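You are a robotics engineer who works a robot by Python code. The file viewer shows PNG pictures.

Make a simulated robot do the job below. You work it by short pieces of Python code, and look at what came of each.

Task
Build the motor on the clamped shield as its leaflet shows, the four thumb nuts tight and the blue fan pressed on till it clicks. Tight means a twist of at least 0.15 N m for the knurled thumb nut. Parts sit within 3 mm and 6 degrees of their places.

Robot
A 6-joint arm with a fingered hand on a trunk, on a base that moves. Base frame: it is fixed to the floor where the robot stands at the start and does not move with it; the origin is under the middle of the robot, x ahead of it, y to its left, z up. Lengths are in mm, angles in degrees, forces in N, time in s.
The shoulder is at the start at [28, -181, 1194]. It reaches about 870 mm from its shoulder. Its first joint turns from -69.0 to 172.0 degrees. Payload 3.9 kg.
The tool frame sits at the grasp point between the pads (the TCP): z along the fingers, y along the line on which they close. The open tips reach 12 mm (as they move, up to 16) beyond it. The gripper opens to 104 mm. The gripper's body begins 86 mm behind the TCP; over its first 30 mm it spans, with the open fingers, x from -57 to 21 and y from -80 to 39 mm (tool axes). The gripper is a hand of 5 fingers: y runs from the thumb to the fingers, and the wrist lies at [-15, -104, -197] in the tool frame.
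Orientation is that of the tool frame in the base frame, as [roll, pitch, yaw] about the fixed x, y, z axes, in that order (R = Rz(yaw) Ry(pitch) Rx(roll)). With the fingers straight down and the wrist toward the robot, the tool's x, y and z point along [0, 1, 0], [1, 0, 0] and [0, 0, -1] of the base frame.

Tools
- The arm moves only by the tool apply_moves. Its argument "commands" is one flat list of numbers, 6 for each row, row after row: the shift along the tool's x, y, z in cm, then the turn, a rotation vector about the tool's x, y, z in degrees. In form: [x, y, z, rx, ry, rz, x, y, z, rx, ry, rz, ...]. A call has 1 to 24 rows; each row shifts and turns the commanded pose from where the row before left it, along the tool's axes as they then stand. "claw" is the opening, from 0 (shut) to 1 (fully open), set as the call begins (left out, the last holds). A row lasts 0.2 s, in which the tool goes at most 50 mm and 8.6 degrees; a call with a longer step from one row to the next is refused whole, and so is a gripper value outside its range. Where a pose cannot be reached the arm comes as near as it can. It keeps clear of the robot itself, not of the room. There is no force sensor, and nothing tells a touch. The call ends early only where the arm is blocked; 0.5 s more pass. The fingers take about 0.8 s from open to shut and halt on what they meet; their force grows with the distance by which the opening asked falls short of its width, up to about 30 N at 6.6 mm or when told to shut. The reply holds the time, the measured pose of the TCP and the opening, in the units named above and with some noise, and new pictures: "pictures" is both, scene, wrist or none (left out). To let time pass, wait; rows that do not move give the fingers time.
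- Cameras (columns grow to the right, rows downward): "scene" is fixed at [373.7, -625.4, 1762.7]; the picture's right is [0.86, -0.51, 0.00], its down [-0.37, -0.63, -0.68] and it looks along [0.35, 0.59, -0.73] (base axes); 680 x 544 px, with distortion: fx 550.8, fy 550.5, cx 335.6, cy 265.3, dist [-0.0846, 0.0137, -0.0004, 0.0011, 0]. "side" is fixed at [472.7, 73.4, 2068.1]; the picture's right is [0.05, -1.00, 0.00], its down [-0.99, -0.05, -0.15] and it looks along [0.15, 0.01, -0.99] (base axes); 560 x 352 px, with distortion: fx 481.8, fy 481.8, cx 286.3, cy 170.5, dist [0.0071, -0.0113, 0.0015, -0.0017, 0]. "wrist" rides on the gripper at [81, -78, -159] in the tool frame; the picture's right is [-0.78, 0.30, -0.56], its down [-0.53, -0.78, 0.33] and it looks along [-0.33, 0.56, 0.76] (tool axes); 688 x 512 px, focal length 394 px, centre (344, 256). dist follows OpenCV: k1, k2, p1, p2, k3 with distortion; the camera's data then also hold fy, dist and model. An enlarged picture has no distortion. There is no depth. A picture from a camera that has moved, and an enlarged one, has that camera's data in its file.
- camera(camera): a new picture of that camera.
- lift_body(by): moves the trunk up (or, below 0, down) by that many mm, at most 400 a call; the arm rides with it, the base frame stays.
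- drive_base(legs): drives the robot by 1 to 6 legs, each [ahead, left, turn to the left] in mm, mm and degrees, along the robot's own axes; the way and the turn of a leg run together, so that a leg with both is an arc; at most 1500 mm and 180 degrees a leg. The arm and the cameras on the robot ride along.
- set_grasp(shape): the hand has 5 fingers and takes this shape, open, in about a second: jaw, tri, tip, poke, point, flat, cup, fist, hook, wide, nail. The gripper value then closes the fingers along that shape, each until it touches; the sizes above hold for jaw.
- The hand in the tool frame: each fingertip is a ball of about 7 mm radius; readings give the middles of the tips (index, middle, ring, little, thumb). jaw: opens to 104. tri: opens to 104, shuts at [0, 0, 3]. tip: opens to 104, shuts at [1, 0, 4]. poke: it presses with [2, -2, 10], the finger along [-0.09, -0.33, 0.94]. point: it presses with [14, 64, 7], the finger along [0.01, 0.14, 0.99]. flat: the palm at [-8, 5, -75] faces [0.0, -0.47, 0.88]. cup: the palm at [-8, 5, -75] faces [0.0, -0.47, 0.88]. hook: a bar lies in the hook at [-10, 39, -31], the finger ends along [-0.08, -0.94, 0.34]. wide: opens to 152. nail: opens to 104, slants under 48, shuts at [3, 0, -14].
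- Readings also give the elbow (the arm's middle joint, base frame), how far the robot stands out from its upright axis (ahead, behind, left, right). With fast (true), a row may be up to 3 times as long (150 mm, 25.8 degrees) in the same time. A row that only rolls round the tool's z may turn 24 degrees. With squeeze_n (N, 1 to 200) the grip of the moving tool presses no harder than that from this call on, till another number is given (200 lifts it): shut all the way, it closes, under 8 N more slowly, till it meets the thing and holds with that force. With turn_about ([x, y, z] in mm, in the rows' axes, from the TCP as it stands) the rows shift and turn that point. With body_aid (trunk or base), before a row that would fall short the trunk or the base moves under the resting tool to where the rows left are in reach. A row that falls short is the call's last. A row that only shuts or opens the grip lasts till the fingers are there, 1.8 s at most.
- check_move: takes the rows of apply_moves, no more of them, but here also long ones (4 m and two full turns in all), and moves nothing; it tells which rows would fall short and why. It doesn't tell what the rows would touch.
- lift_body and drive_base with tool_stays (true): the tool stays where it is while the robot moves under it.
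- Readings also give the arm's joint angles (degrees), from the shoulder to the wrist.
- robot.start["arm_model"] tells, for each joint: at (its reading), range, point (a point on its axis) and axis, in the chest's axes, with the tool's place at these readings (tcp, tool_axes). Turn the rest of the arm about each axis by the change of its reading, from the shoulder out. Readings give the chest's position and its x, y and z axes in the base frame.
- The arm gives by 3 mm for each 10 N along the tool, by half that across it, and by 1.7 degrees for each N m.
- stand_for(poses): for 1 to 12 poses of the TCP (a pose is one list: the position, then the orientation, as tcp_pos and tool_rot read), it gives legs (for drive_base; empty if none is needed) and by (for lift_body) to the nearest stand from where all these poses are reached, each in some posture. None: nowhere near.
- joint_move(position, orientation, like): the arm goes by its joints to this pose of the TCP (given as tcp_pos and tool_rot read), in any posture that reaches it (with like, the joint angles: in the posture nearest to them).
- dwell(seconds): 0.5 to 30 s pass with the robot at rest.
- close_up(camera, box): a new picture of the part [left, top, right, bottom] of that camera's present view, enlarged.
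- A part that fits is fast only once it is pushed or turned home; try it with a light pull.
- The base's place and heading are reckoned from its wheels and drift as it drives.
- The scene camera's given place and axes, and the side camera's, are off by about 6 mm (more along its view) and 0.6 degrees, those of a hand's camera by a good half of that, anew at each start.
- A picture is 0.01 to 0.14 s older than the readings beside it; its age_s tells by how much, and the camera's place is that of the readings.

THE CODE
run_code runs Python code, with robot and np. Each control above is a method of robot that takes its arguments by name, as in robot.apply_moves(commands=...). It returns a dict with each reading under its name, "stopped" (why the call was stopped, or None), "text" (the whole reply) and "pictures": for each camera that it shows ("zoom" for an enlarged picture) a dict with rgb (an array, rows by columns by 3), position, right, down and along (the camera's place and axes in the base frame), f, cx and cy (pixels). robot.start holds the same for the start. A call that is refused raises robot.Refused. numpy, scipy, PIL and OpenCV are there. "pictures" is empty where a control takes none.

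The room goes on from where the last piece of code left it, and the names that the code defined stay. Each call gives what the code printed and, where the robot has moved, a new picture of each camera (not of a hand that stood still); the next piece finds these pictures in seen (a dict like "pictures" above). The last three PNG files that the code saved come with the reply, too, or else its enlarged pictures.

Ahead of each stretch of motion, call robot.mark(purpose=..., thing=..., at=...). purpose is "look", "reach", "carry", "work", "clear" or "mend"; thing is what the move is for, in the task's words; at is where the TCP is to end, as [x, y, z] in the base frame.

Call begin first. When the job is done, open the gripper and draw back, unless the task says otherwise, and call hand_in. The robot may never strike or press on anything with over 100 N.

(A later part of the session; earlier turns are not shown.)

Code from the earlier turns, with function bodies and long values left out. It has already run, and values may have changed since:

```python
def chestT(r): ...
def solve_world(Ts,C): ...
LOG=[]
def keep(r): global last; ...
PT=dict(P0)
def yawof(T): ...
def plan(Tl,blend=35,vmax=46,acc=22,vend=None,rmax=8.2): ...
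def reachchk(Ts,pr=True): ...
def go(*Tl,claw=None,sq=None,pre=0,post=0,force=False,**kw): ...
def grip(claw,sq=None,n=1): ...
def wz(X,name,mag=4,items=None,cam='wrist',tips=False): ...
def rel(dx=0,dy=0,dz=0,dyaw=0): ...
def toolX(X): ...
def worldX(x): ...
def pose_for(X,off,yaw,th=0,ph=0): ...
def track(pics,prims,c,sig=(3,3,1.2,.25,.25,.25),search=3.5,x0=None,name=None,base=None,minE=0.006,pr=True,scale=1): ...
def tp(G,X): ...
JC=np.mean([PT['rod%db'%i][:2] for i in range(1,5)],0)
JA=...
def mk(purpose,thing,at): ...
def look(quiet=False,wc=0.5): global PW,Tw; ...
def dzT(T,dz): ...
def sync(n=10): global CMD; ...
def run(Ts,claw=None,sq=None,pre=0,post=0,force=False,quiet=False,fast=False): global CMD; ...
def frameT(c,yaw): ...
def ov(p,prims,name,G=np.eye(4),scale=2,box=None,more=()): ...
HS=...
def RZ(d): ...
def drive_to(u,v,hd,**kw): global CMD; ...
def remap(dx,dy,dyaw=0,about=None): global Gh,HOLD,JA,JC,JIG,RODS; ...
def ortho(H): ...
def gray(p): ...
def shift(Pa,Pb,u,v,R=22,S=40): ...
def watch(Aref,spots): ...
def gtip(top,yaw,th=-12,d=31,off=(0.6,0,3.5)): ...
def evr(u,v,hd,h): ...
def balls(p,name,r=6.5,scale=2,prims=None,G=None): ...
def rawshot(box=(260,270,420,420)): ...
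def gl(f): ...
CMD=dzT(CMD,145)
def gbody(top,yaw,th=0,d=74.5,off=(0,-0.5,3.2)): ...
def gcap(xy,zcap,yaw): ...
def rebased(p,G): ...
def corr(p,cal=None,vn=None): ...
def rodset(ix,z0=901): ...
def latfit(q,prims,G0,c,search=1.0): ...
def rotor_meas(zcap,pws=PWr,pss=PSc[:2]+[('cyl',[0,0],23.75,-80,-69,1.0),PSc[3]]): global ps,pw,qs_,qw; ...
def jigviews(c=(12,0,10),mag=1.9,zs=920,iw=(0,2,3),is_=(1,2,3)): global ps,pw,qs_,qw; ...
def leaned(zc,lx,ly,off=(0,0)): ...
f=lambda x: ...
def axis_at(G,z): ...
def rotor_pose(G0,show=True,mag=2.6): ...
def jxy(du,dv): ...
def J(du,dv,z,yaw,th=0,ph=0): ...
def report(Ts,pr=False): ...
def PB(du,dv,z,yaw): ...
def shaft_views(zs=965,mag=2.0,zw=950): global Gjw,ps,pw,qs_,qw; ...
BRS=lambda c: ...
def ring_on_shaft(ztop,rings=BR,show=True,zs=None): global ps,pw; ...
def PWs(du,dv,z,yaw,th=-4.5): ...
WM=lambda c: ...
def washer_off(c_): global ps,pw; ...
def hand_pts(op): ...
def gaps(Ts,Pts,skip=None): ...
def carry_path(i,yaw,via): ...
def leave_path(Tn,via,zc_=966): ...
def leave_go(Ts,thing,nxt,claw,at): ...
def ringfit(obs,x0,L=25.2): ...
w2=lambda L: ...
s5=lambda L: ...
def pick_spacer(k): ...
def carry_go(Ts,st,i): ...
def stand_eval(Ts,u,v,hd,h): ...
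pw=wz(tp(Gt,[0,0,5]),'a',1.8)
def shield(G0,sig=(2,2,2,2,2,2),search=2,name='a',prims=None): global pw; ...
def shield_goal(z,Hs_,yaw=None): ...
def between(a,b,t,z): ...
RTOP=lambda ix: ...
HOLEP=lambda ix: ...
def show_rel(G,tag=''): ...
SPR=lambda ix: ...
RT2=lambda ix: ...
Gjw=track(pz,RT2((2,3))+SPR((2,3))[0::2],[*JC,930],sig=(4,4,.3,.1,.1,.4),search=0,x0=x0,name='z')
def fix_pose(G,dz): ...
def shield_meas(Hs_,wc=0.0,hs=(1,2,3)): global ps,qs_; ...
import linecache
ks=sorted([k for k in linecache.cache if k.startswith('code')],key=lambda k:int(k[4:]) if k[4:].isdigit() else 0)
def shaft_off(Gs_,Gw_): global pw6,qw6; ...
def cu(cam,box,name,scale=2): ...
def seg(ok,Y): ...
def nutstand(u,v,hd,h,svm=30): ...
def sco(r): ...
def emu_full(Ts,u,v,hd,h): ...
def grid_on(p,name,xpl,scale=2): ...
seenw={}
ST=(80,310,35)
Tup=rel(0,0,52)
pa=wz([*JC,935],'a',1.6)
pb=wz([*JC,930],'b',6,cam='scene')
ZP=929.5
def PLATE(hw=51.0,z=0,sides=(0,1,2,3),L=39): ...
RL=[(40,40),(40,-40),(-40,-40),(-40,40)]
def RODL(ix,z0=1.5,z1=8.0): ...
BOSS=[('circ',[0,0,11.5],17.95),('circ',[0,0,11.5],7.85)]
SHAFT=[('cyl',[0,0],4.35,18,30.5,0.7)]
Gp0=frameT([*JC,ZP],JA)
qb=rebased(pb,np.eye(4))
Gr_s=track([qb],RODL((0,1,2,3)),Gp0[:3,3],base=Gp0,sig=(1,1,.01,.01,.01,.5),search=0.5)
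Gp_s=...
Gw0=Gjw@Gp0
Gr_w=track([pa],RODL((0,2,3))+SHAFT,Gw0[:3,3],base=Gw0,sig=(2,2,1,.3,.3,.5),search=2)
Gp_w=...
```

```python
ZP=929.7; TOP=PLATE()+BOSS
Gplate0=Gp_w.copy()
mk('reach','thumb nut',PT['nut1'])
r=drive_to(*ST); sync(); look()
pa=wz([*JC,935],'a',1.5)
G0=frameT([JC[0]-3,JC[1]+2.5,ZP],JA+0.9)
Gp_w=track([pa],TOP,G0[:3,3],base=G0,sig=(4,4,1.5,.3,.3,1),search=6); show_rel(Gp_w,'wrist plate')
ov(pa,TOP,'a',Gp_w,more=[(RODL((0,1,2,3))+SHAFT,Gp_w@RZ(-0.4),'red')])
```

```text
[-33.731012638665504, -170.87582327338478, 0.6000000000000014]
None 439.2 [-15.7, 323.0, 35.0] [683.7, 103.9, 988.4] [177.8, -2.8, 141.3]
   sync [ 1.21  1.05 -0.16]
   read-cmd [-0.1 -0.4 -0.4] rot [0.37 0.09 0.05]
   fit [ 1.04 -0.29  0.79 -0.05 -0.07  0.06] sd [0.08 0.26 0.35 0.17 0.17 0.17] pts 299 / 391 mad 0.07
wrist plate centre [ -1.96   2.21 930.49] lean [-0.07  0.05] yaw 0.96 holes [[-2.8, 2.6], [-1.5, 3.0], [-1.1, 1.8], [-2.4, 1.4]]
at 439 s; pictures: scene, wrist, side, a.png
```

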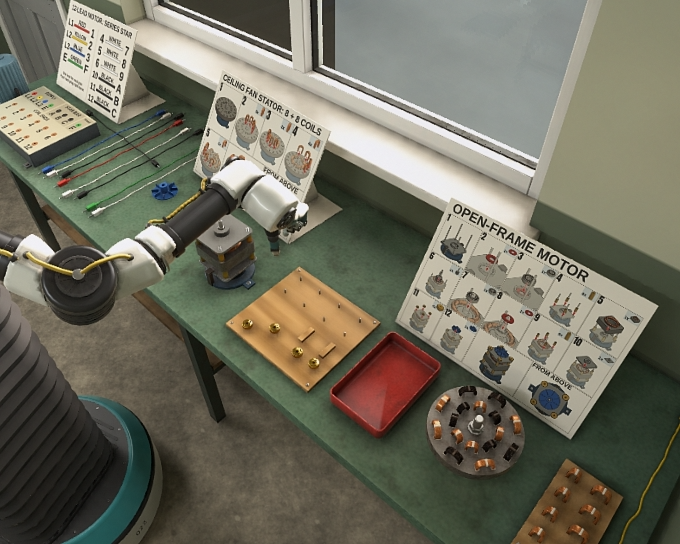

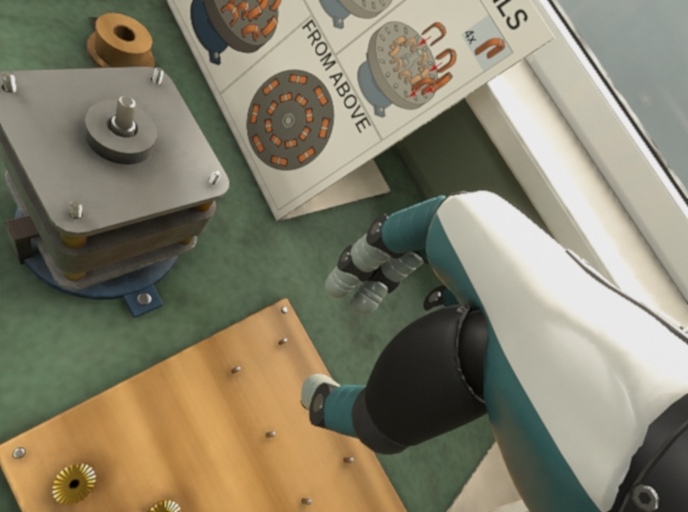

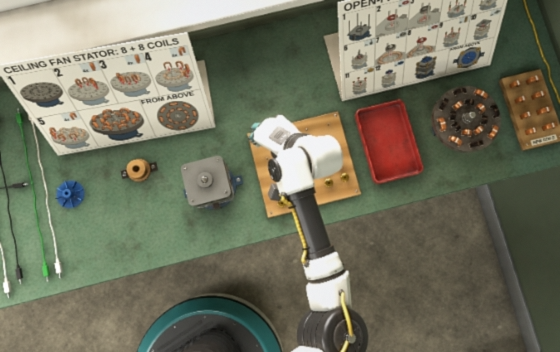

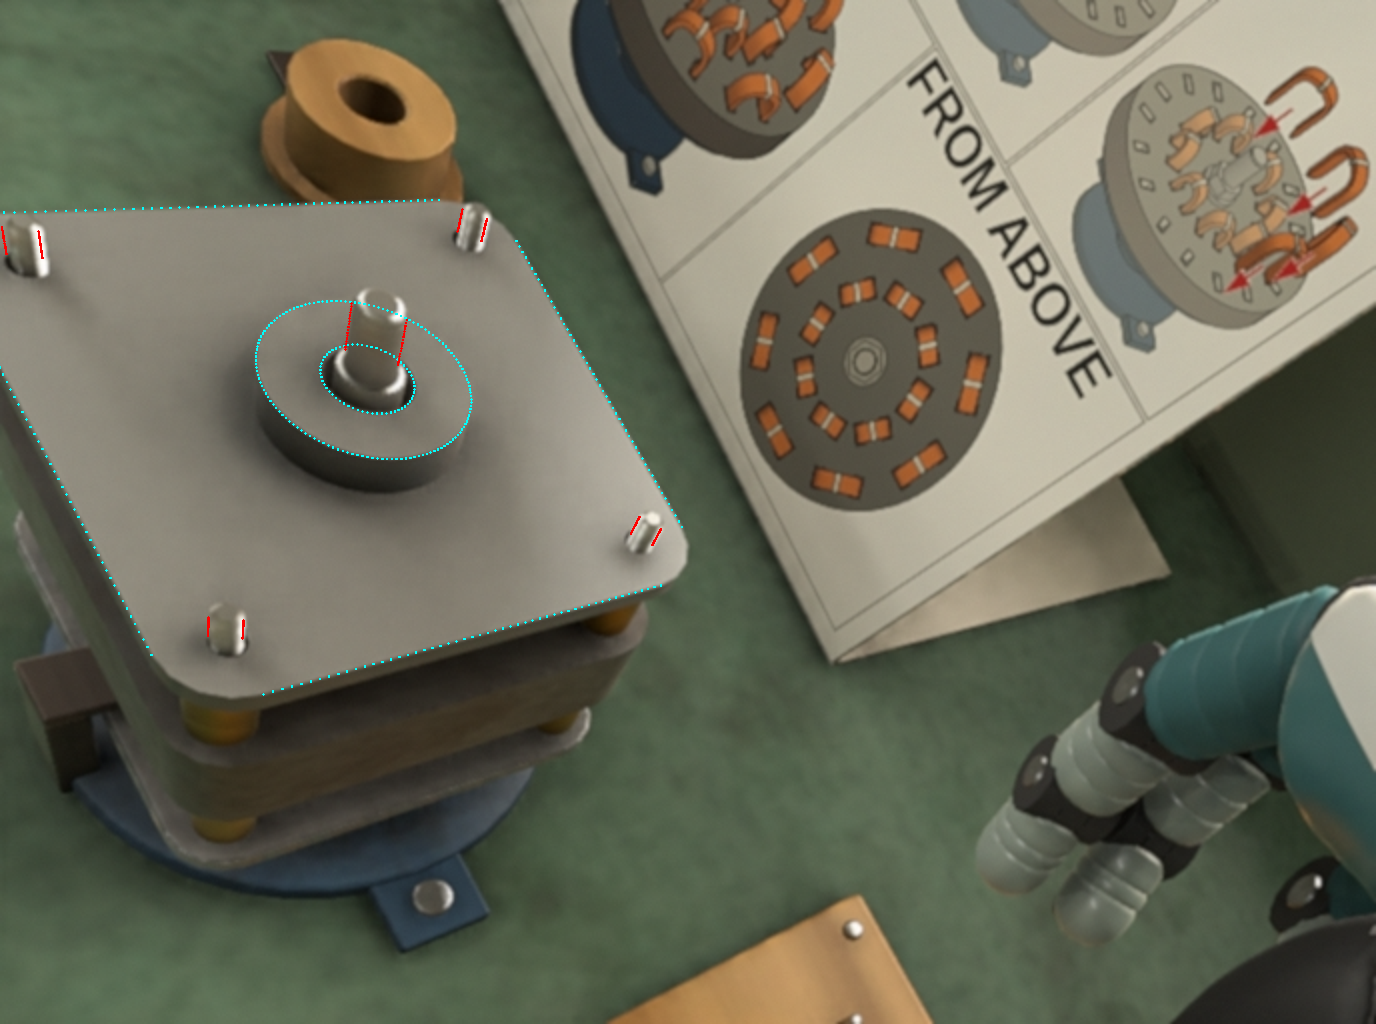

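```python
remap(-2.0,2.1,0.5); ju=np.array([np.cos(np.radians(JA)),np.sin(np.radians(JA))]); jv=np.array([-ju[1],ju[0]])
pa=wz(PT['nut1'],'a',6); pb=wz((PT['nut1']+PT['nut2'])/2,'b',6,cam='scene')
def NUT(c,R=11.0,h=9,hole=2.7): return [('circ',c,hole),('arc',c,R,'f',85),('arc',c-np.array([0,0,h]),R,'n',70)]
ov(pa,NUT(PT['nut1']),'a',scale=2); ov(rebased(pb,np.eye(4)),NUT(PT['nut1'])+NUT(PT['nut2']),'b',scale=4,box=(200,170,480,380))
```

```text
at 439 s; pictures: a.png, b.png
```

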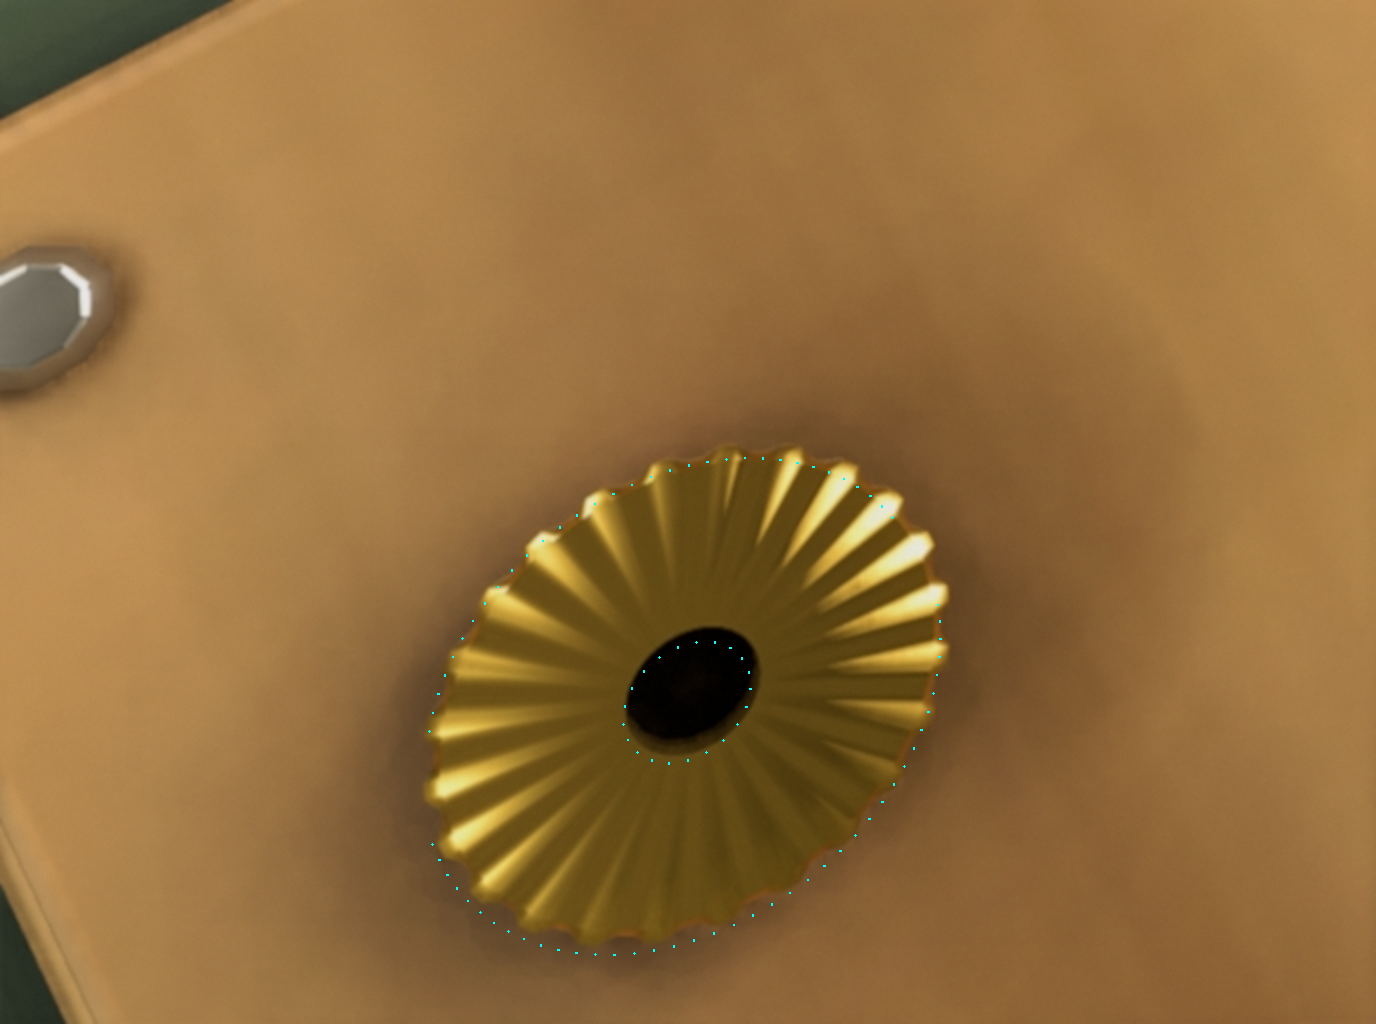

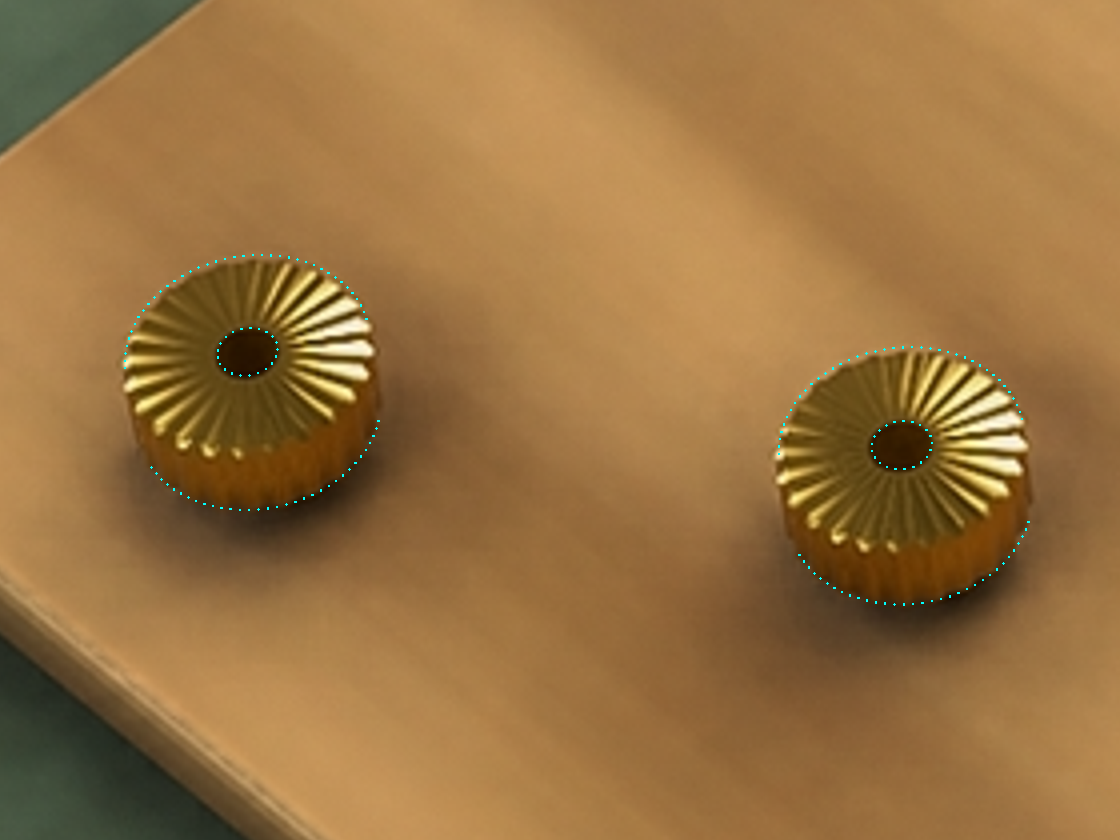

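```python
C=chestT(last)
for yaw in (60,90,120,150,180):
    print('yaw',yaw)
    for z in (830,900,975):
        row=[]
        for du in (-90,-40,10):
            Q,m,sv,_=solve_world(np.array([J(du,dv,z,yaw) for dv in (-40,-100,-160,-220,-280,-340)]),C); row.append(' '.join('%3d'%(s_ if m_>3 else 0) for s_,m_ in zip(sv,m)))
        print('  z',z,' | '.join(row))
print([( (PT['nut%d'%k][:2]-JC)@ju, (PT['nut%d'%k][:2]-JC)@jv) for k in (1,2,3,4)])
```

```text
yaw 60
  z 830  98  95  90  81  70  56 | 101  99  97  86  71  50 |  97  96  91  76  53   0
  z 900  84  71  57  40  25  26 |  95  86  76  67  59  52 | 101  95  87  77  65  46
  z 975  62   0   0   0   0   0 |  77  63  46   0   0   0 |  91  80  70  60  53  46
yaw 90
  z 830  93  86  69  53  40  32 |  94  87  74  59  46  31 |  92  85  73  58  39   0
  z 900  70  53  23   0   0   0 |  85  74  61  48  40  37 |  96  90  77  64  51  32
  z 975  36   0   0   0   0   0 |  59  37   0   0   0   0 |  78  66  53  43  38  35
yaw 120
  z 830  78  60  43  33  35  18 |  78  65  52  44  33   0 |  77  66  54  38   0   0
  z 900  58  28   0   0   0  29 |  77  61  45  39  39  21 |  87  72  60  49  31   0
  z 975   0   0   0   0   0   0 |  43   0   0   0   0  22 |  68  55  44  38  35   6
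yaw 150
  z 830  64  54  52  43   0   0 |  70  61  49  23   0   0 |  65  51  22   0   0   0
  z 900  53  35  26  31  30   0 |  70  58  49  40   0   0 |  73  61  46  16   0   0
  z 975   0   0   0   0   0  16 |  43  26   0  27  26   0 |  64  54  45  34   0   0
yaw 180
  z 830  69  57  41   0   0   0 |  59  42   0   0   0   0 |  28   0   0   0   0   0
  z 900  58  50  43  32   0   0 |  64  53  37   0   0   0 |  54  34   0   0   0   0
  z 975  32   0   0  28  17   0 |  55  47  40  25   0   0 |  59  47  25   0   0   0
[(np.float64(-87.99862751701292), np.float64(-163.25579214526724)), (np.float64(-55.70934849321345), np.float64(-214.73815145251095)), (np.float64(-67.40541854630551), np.float64(-294.57828284448726)), (np.float64(-64.01160120312674), np.float64(-338.6722896230364))]
at 439 s; pictures: none, as the robot has not moved
```

```python
print(HS.round().tolist())
def HP(op):
    return np.array([[9,op,4,7],[-9,op,4,7],[0,-op-1,3,7.5],[9,op*.8+12,-9,8.5],[-9,op*.8+13,-9,8.5],[9,op*.5+28,-28,9],[-9,op*.5+32,-28,9],[9,op*.65+20,-18,8],[-9,op*.65+23,-18,8],[0,-op*.8-15,-14,9.5],[0,-op*.5-30,-42,14],
      [-26,8,-40,8],[-27,36,-42,9],[-38,6,-47,8],[-42,30,-50,9],[-25,-6,-58,7],[-36,-7,-63,7],[-26,22,-41,8],[-40,18,-48,8]],float)
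BODY=HS[HS[:,2]<-60]
NUTS=np.array([[5*np.cos(a),5*np.sin(a),6.5,6.5] for a in np.radians(np.arange(0,360,60))])
DONE=[]; LEFT=[1,2,3,4]
def mclear(Ts,Pts,skip=None,skipn=None):
    Ts=np.array(Ts); P=np.einsum('nij,kj->nki',Ts[:,:3,:3],Pts[:,:3])+Ts[:,None,:3,3]; r_=Pts[:,3]; d=P[...,:2]-JC; a,b=np.abs(d@ju),np.abs(d@jv)
    out=[np.hypot(np.maximum(np.hypot(np.maximum(a-42,0),np.maximum(b-42,0))-10,0),np.maximum(P[...,2]-ZP,0))-r_]
    posts=[(JC,4.4,963.6),(JC,6,945),(JC,18,941.3)]+[(c,11.2 if i in DONE else 2.5,ZP+13 if i in DONE else 939.3) for i,c in enumerate(RODS) if i!=skip]+[(PT['nut%d'%k][:2],11.2,823.8) for k in LEFT if k!=skipn]+[(PT['sp%d'%k][:2],2.5,826) for k in range(1,9)]
    for c_,R_,z_ in posts: out.append(np.hypot(np.maximum(np.linalg.norm(P[...,:2]-c_,axis=-1)-R_,0),np.maximum(P[...,2]-z_,0))-r_)
    return np.min(out,axis=(0,2))
def pathinfo(Ts,Pts,**kw):
    Q,m,sv,Ps=solve_world(np.array(Ts),chestT(last)); Q0=np.r_[[last['joint angles']],Q]
    return dict(n=len(Ts),m=m.min(),sv=sv.min(),q2=Q[:,1].min(),step=np.abs(np.diff(Q,axis=0)).max(),c=mclear(Ts,np.r_[Pts,BODY],**kw))
def showpath(Ts,Pts,**kw):
    i=pathinfo(Ts,Pts,**kw); print({k:np.round(v).tolist() for k,v in i.items()}); print('   ',[(round((T[:2,3]-JC)@ju),round((T[:2,3]-JC)@jv),round(T[2,3]),round(yawof(T))) for T in Ts])
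NO=np.array([0.0,-0.5,-0.6])   # nut's top centre in the tool
N=PT['nut1']; Th=pose_for(N+[0,0,19],NO,75)
Ts=plan([CMD,J(-40,-168,905,100),dzT(Th,25),Th],blend=[45,15],vend=9); showpath(Ts,HP(21)); print(reachchk(Ts,False))
```

```text
[[-38.0, 15.0, -42.0, 24.0], [-18.0, 10.0, -100.0, 35.0], [-18.0, -40.0, -110.0, 42.0], [-15.0, -70.0, -125.0, 45.0], [-15.0, -104.0, -165.0, 50.0], [-15.0, -127.0, -190.0, 50.0], [81.0, -78.0, -159.0, 25.0], [50.0, -92.0, -165.0, 25.0], [8.0, 45.0, -35.0, 12.0], [-9.0, 48.0, -35.0, 12.0], [0.0, -45.0, -25.0, 13.0]]
{'n': 12, 'm': 45.0, 'sv': 43.0, 'q2': 45.0, 'step': 17.0, 'c': [98.0, 95.0, 93.0, 94.0, 93.0, 75.0, 60.0, 49.0, 40.0, 29.0, 16.0, 11.0]}
    [(21, -163, 984, 139), (11, -164, 971, 132), (-1, -165, 955, 124), (-14, -166, 939, 116), (-26, -167, 923, 109), (-40, -167, 908, 101), (-54, -166, 895, 93), (-67, -165, 883, 86), (-78, -164, 875, 80), (-86, -164, 863, 76), (-88, -164, 848, 75), (-88, -164, 842, 75)]
(np.float64(44.934431796466505), np.float64(42.74795406047472))
at 439 s; pictures: none, as the robot has not moved
```

```python
mk('reach','thumb nut',pose_for(N,NO,75)[:3,3])
r=run(Ts,claw=0.28); look()
def NTOP(c): return [('circ',c,2.8),('circ',c,10.85)]
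def nut_on_board(k):
    N=PT['nut%d'%k]; p=wz(N,'a',5); G=track([p],NTOP(N),N,sig=(3,3,.2,.2,.2,.01),search=3); c=tp(G,N); print('   nut',c.round(2),'vs map',(c-N).round(2)); ov(p,NUT(N,hole=2.8),'a',G); return c
c=nut_on_board(1); print(last['fingertips'])
```

```text
t 442.5 n 12 pos [574.9, 72.3, 842.6] rot [179.9, -0.2, 75.2] w 27.9 dev [-0.7  1.1  0.4] m 45 sv 43
   read-cmd [-0.7  1.2  0.8] rot [ 0.27 -0.19  0.2 ]
   fit [ 0.35  1.09 -0.03  0.06  0.02 -0.  ] sd [0.09 0.13 0.2  0.2  0.2  0.01] pts 44 / 106 mad 0.164
   nut [575.47  72.38 823.81] vs map [ 0.35  1.09 -0.03]
[[7.4, 21.1, 4.5], [-8.4, 20.7, 4.1], [-24.6, -7.0, -55.4], [-36.4, -7.6, -62.6], [0.3, -22.7, 2.9]]
at 443 s; pictures: scene, wrist, side, a.png
```

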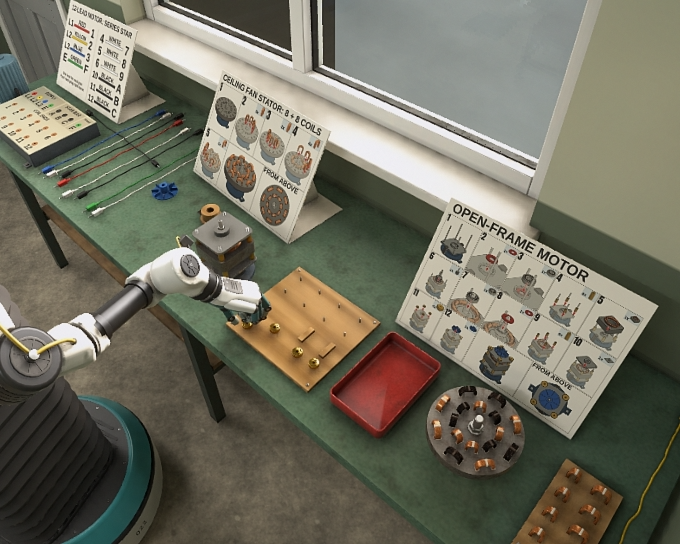

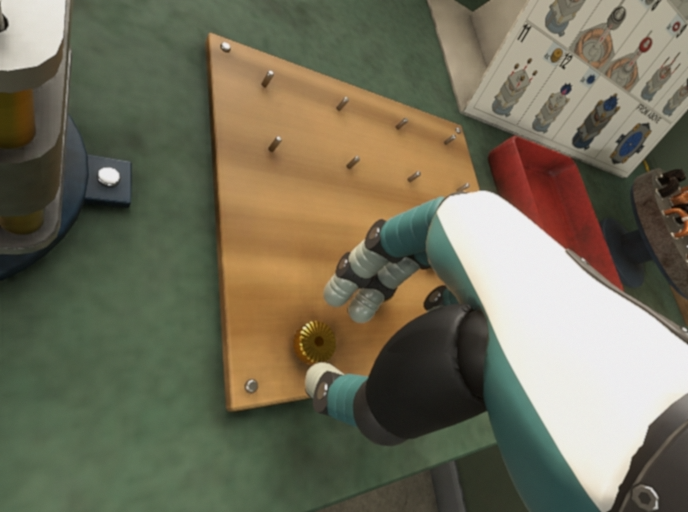

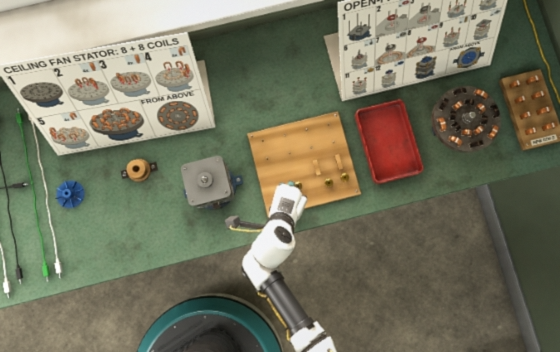

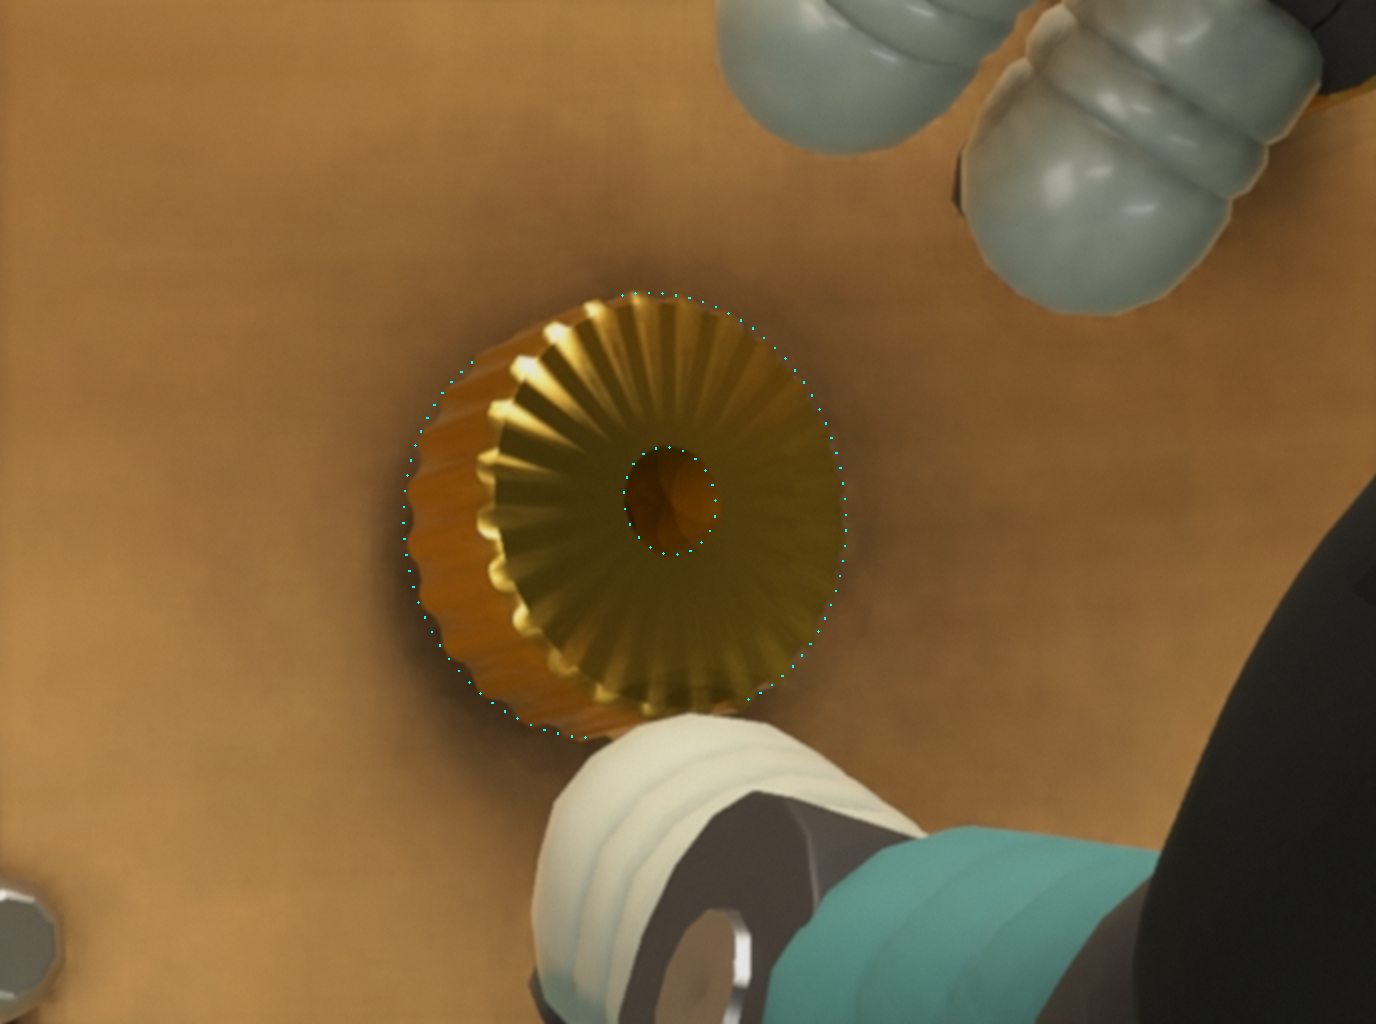

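```python
NO=np.array([-0.3,0.3,-0.5])
d=c-worldX(NO); print(d)
go(rel(*d),vmax=12,acc=8,vend=6); r=grip(0,7); look()
def nut_in_hand(off,sig=(2,2,1,3,3,.01),name='a'):
    c0=worldX(off); p=wz(c0+[0,0,-3],name,5.5); M=[('circ',c0,2.8),('circ',c0,10.85),('arc',c0-[0,0,9],10.85,'n',45)]
    G=track([p],M,c0,sig=sig,search=2.5); c=tp(G,c0); ov(p,M,name,G); print('   nut top: tool',toolX(c).round(2),'world',c.round(2),'lean',np.degrees(G[:2,2]).round(1)); return c,G[:3,2]
c,n=nut_in_hand(NO,sig=(2,2,.3,2,2,.01))
```

```text
[  0.02   0.97 -19.3 ]
t 443.5 n 3 pos [577.6, 73.0, 823.8] rot [179.9, -0.3, 75.2] w 27.9 dev [2.  0.9 0.9] m 49 sv 83
t 444.7 n 1 pos [576.3, 73.2, 825.1] rot [179.9, -0.3, 75.2] w 14.7 dev [0.7 1.1 2.2] m 51 sv 85
   tips [[8.3, 14.0, 4.3], [-8.3, 12.3, 4.2], [-0.1, -17.1, 3.4]]
   read-cmd [0.5 1.7 1.4] rot [ 0.34 -0.2   0.22]
   fit [-1.49 -0.68 -0.07  3.51  1.75 -0.  ] sd [0.1  0.17 0.27 0.42 0.64 0.01] pts 79 / 127 mad 0.108
   nut top: tool [-1.34 -0.96 -0.44] world [574.58  71.93 824.07] lean [ 1.7 -3.5]
at 445 s; pictures: scene, wrist, side, a.png
```

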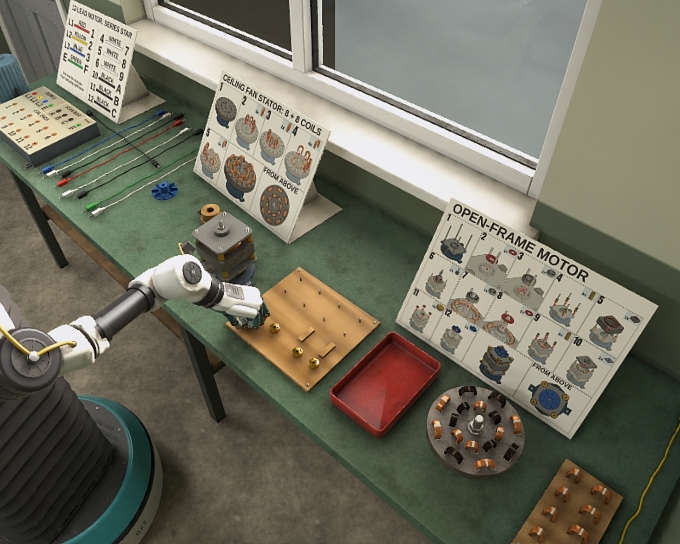

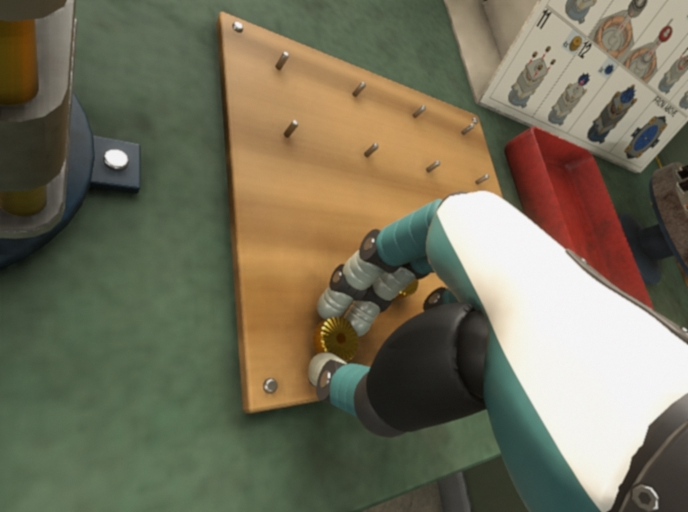

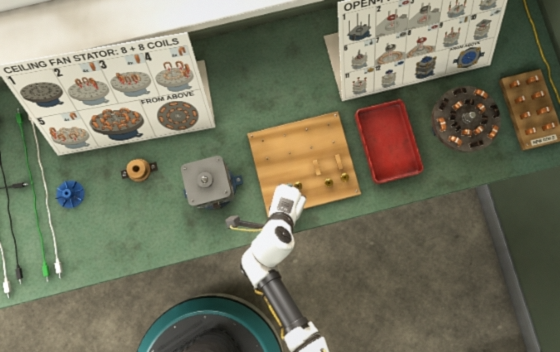

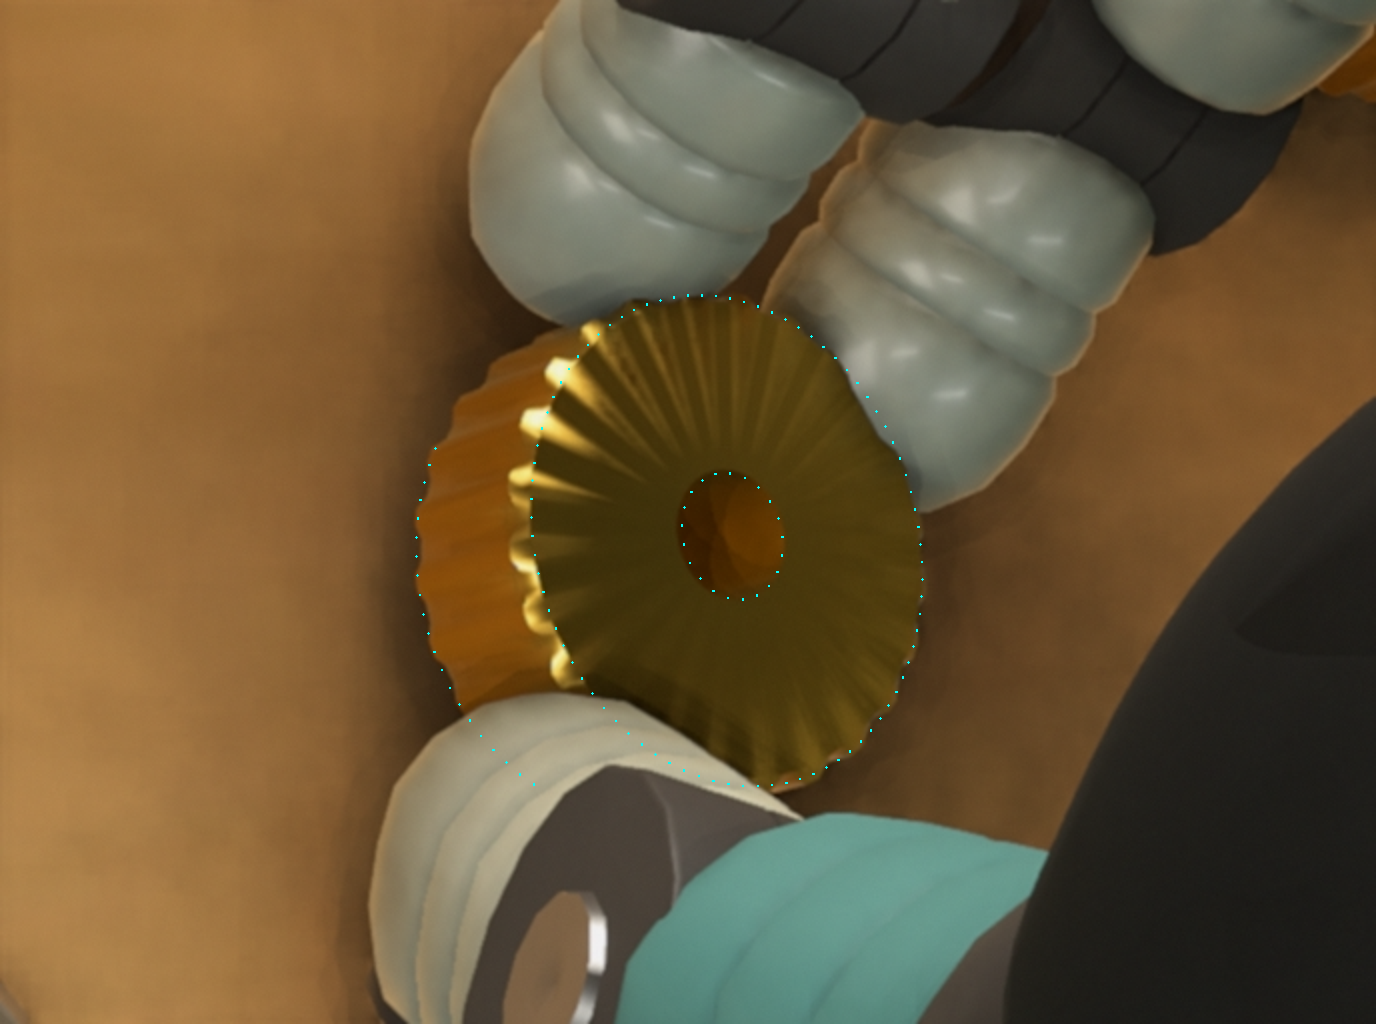

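```python
def NM(c0,near=45): return [('circ',c0,2.85),('arc',c0,10.85,'f',80),('arc',c0-[0,0,9],10.85,'n',near)]
def nut_in_hand(off,sig=(2,2,1,3,3,.01),name='a'):
    c0=worldX(off); p=wz(c0+[0,0,-3],name,5.5); M=NM(c0)
    G=track([p],M,c0,sig=sig,search=2.5); c=tp(G,c0); ov(p,M,name,G,more=[([('arc',c0,10.85,'n',80)],G,'red')]); print('   nut top: tool',toolX(c).round(2),'world',c.round(2),'lean',np.degrees(G[:2,2]).round(1)); return c,G[:3,2]
c,n=nut_in_hand(NO,sig=(2,2,.3,2,2,.01)); NH=toolX(c)
LEFT=[2,3,4]
Te=pose_for([*RODS[2],939.3+13+7],NH,192)
Ts=plan([CMD,rel(0,0,30),J(-50,-140,915,120),J(-38,-90,962,165),dzT(Te,4),Te],blend=[20,40,25,4],vmax=40,acc=15,vend=7); showpath(Ts,np.r_[HP(14),NUTS]); print(reachchk(Ts,False))
```

```text
fit [-1.49 -0.58 -0.11  1.55  2.45  0.  ] sd [0.11 0.17 0.27 0.79 0.94 0.01] pts 52 / 80 mad 0.098
   nut top: tool [-1.24 -0.99 -0.39] world [574.58  72.03 824.03] lean [ 2.4 -1.5]
{'n': 19, 'm': 25.0, 'sv': 36.0, 'q2': 42.0, 'step': 15.0, 'c': [22.0, 35.0, 47.0, 58.0, 70.0, 72.0, 62.0, 53.0, 46.0, 38.0, 33.0, 28.0, 24.0, 17.0, 13.0, 11.0, 11.0, 10.0, 7.0]}
    [(-87, -163, 833, 75), (-84, -161, 854, 79), (-78, -157, 869, 87), (-71, -153, 880, 95), (-65, -149, 891, 102), (-59, -144, 901, 110), (-54, -138, 911, 118), (-50, -131, 920, 126), (-47, -124, 929, 134), (-44, -116, 938, 142), (-42, -107, 946, 150), (-40, -97, 953, 158), (-39, -86, 959, 166), (-39, -73, 962, 174), (-40, -61, 963, 180), (-40, -52, 963, 185), (-41, -45, 963, 189), (-41, -40, 962, 191), (-41, -39, 959, 192)]
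(np.float64(25.090818623542134), np.float64(35.78325506006222))
at 445 s; pictures: a.png
```

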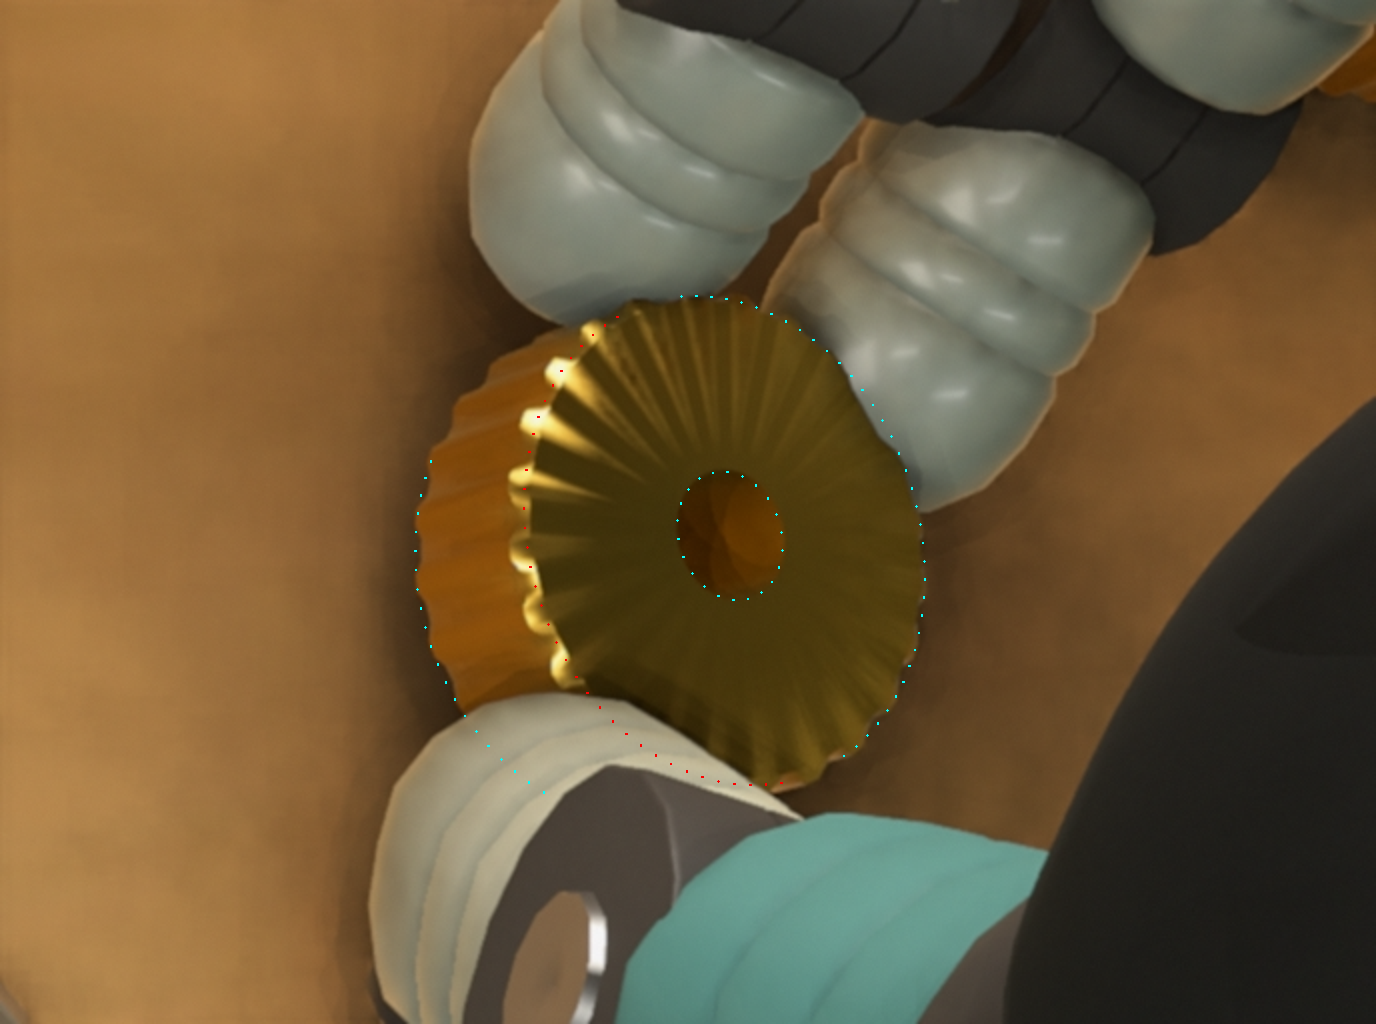

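```python
mk('carry','thumb nut',[*RODS[2],945])
r=run(Ts); look()
def plate_fit(G0=None,name='p',mag=1.5,search=3):
    global pw
    G0=frameT([*JC,ZP],JA+0.4) if G0 is None else G0
    pw=wz((np.array([*JC,935])*2+worldX([0,0,10]))/3,name,mag); G=track([pw],TOP,G0[:3,3],base=G0,sig=(3,3,1,.3,.3,.7),search=search); show_rel(G@RZ(-0.4),'   plate')
    ov(pw,TOP,name,G,more=[(RODL((0,1,2,3))+SHAFT,G@RZ(-0.4),'red')]); return G@RZ(-0.4)
Gr=plate_fit(); c,n=nut_in_hand(NH,sig=(2,2,.4,2,2,.01)); R_=tp(Gr,[*RL[2],9.6]); print('rod tip',R_.round(2),'nut off',(c-R_).round(2))
pb=wz([*RODS[2],945],'b',6,cam='scene'); qb=rebased(pb,np.eye(4)); ov(qb,RODL((2,)),'b',frameT([*JC,ZP],JA),scale=4,box=(200,170,480,380),more=[(NUT(c-R_+[*RODS[2],939.3]),np.eye(4),'red')])
```

```text
t 449.0 n 19 pos [584.7, 204.5, 959.0] rot [179.6, -0.1, -167.7] w 14.1 dev [1.1 0.6 0.1] m 25 sv 36
   read-cmd [0.4 1.2 0.7] rot [0.37 0.25 0.2 ]
   fit [-1.95 -0.49 -0.16 -0.21 -0.04 -0.19] sd [0.22 0.42 0.58 0.25 0.26 0.27] pts 82 / 409 mad 0.234
   plate centre [ -1.95  -0.49 929.54] lean [-0.04  0.21] yaw -0.19 holes [[-1.8, -0.6], [-2.0, -0.7], [-2.1, -0.4], [-1.9, -0.4]]
   fit [ 0.29  0.28 -0.28 -2.77  3.04  0.  ] sd [0.15 0.21 0.35 0.73 0.78 0.01] pts 58 / 80 mad 0.061
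   nut top: tool [-1.58 -0.78 -0.12] world [585.52 204.08 959.35] lean [3.  2.8]
rod tip [582.89 202.82 939.3 ] nut off [ 2.63  1.26 20.04]
at 449 s; pictures: scene, wrist, side, p.png, a.png, b.png
```

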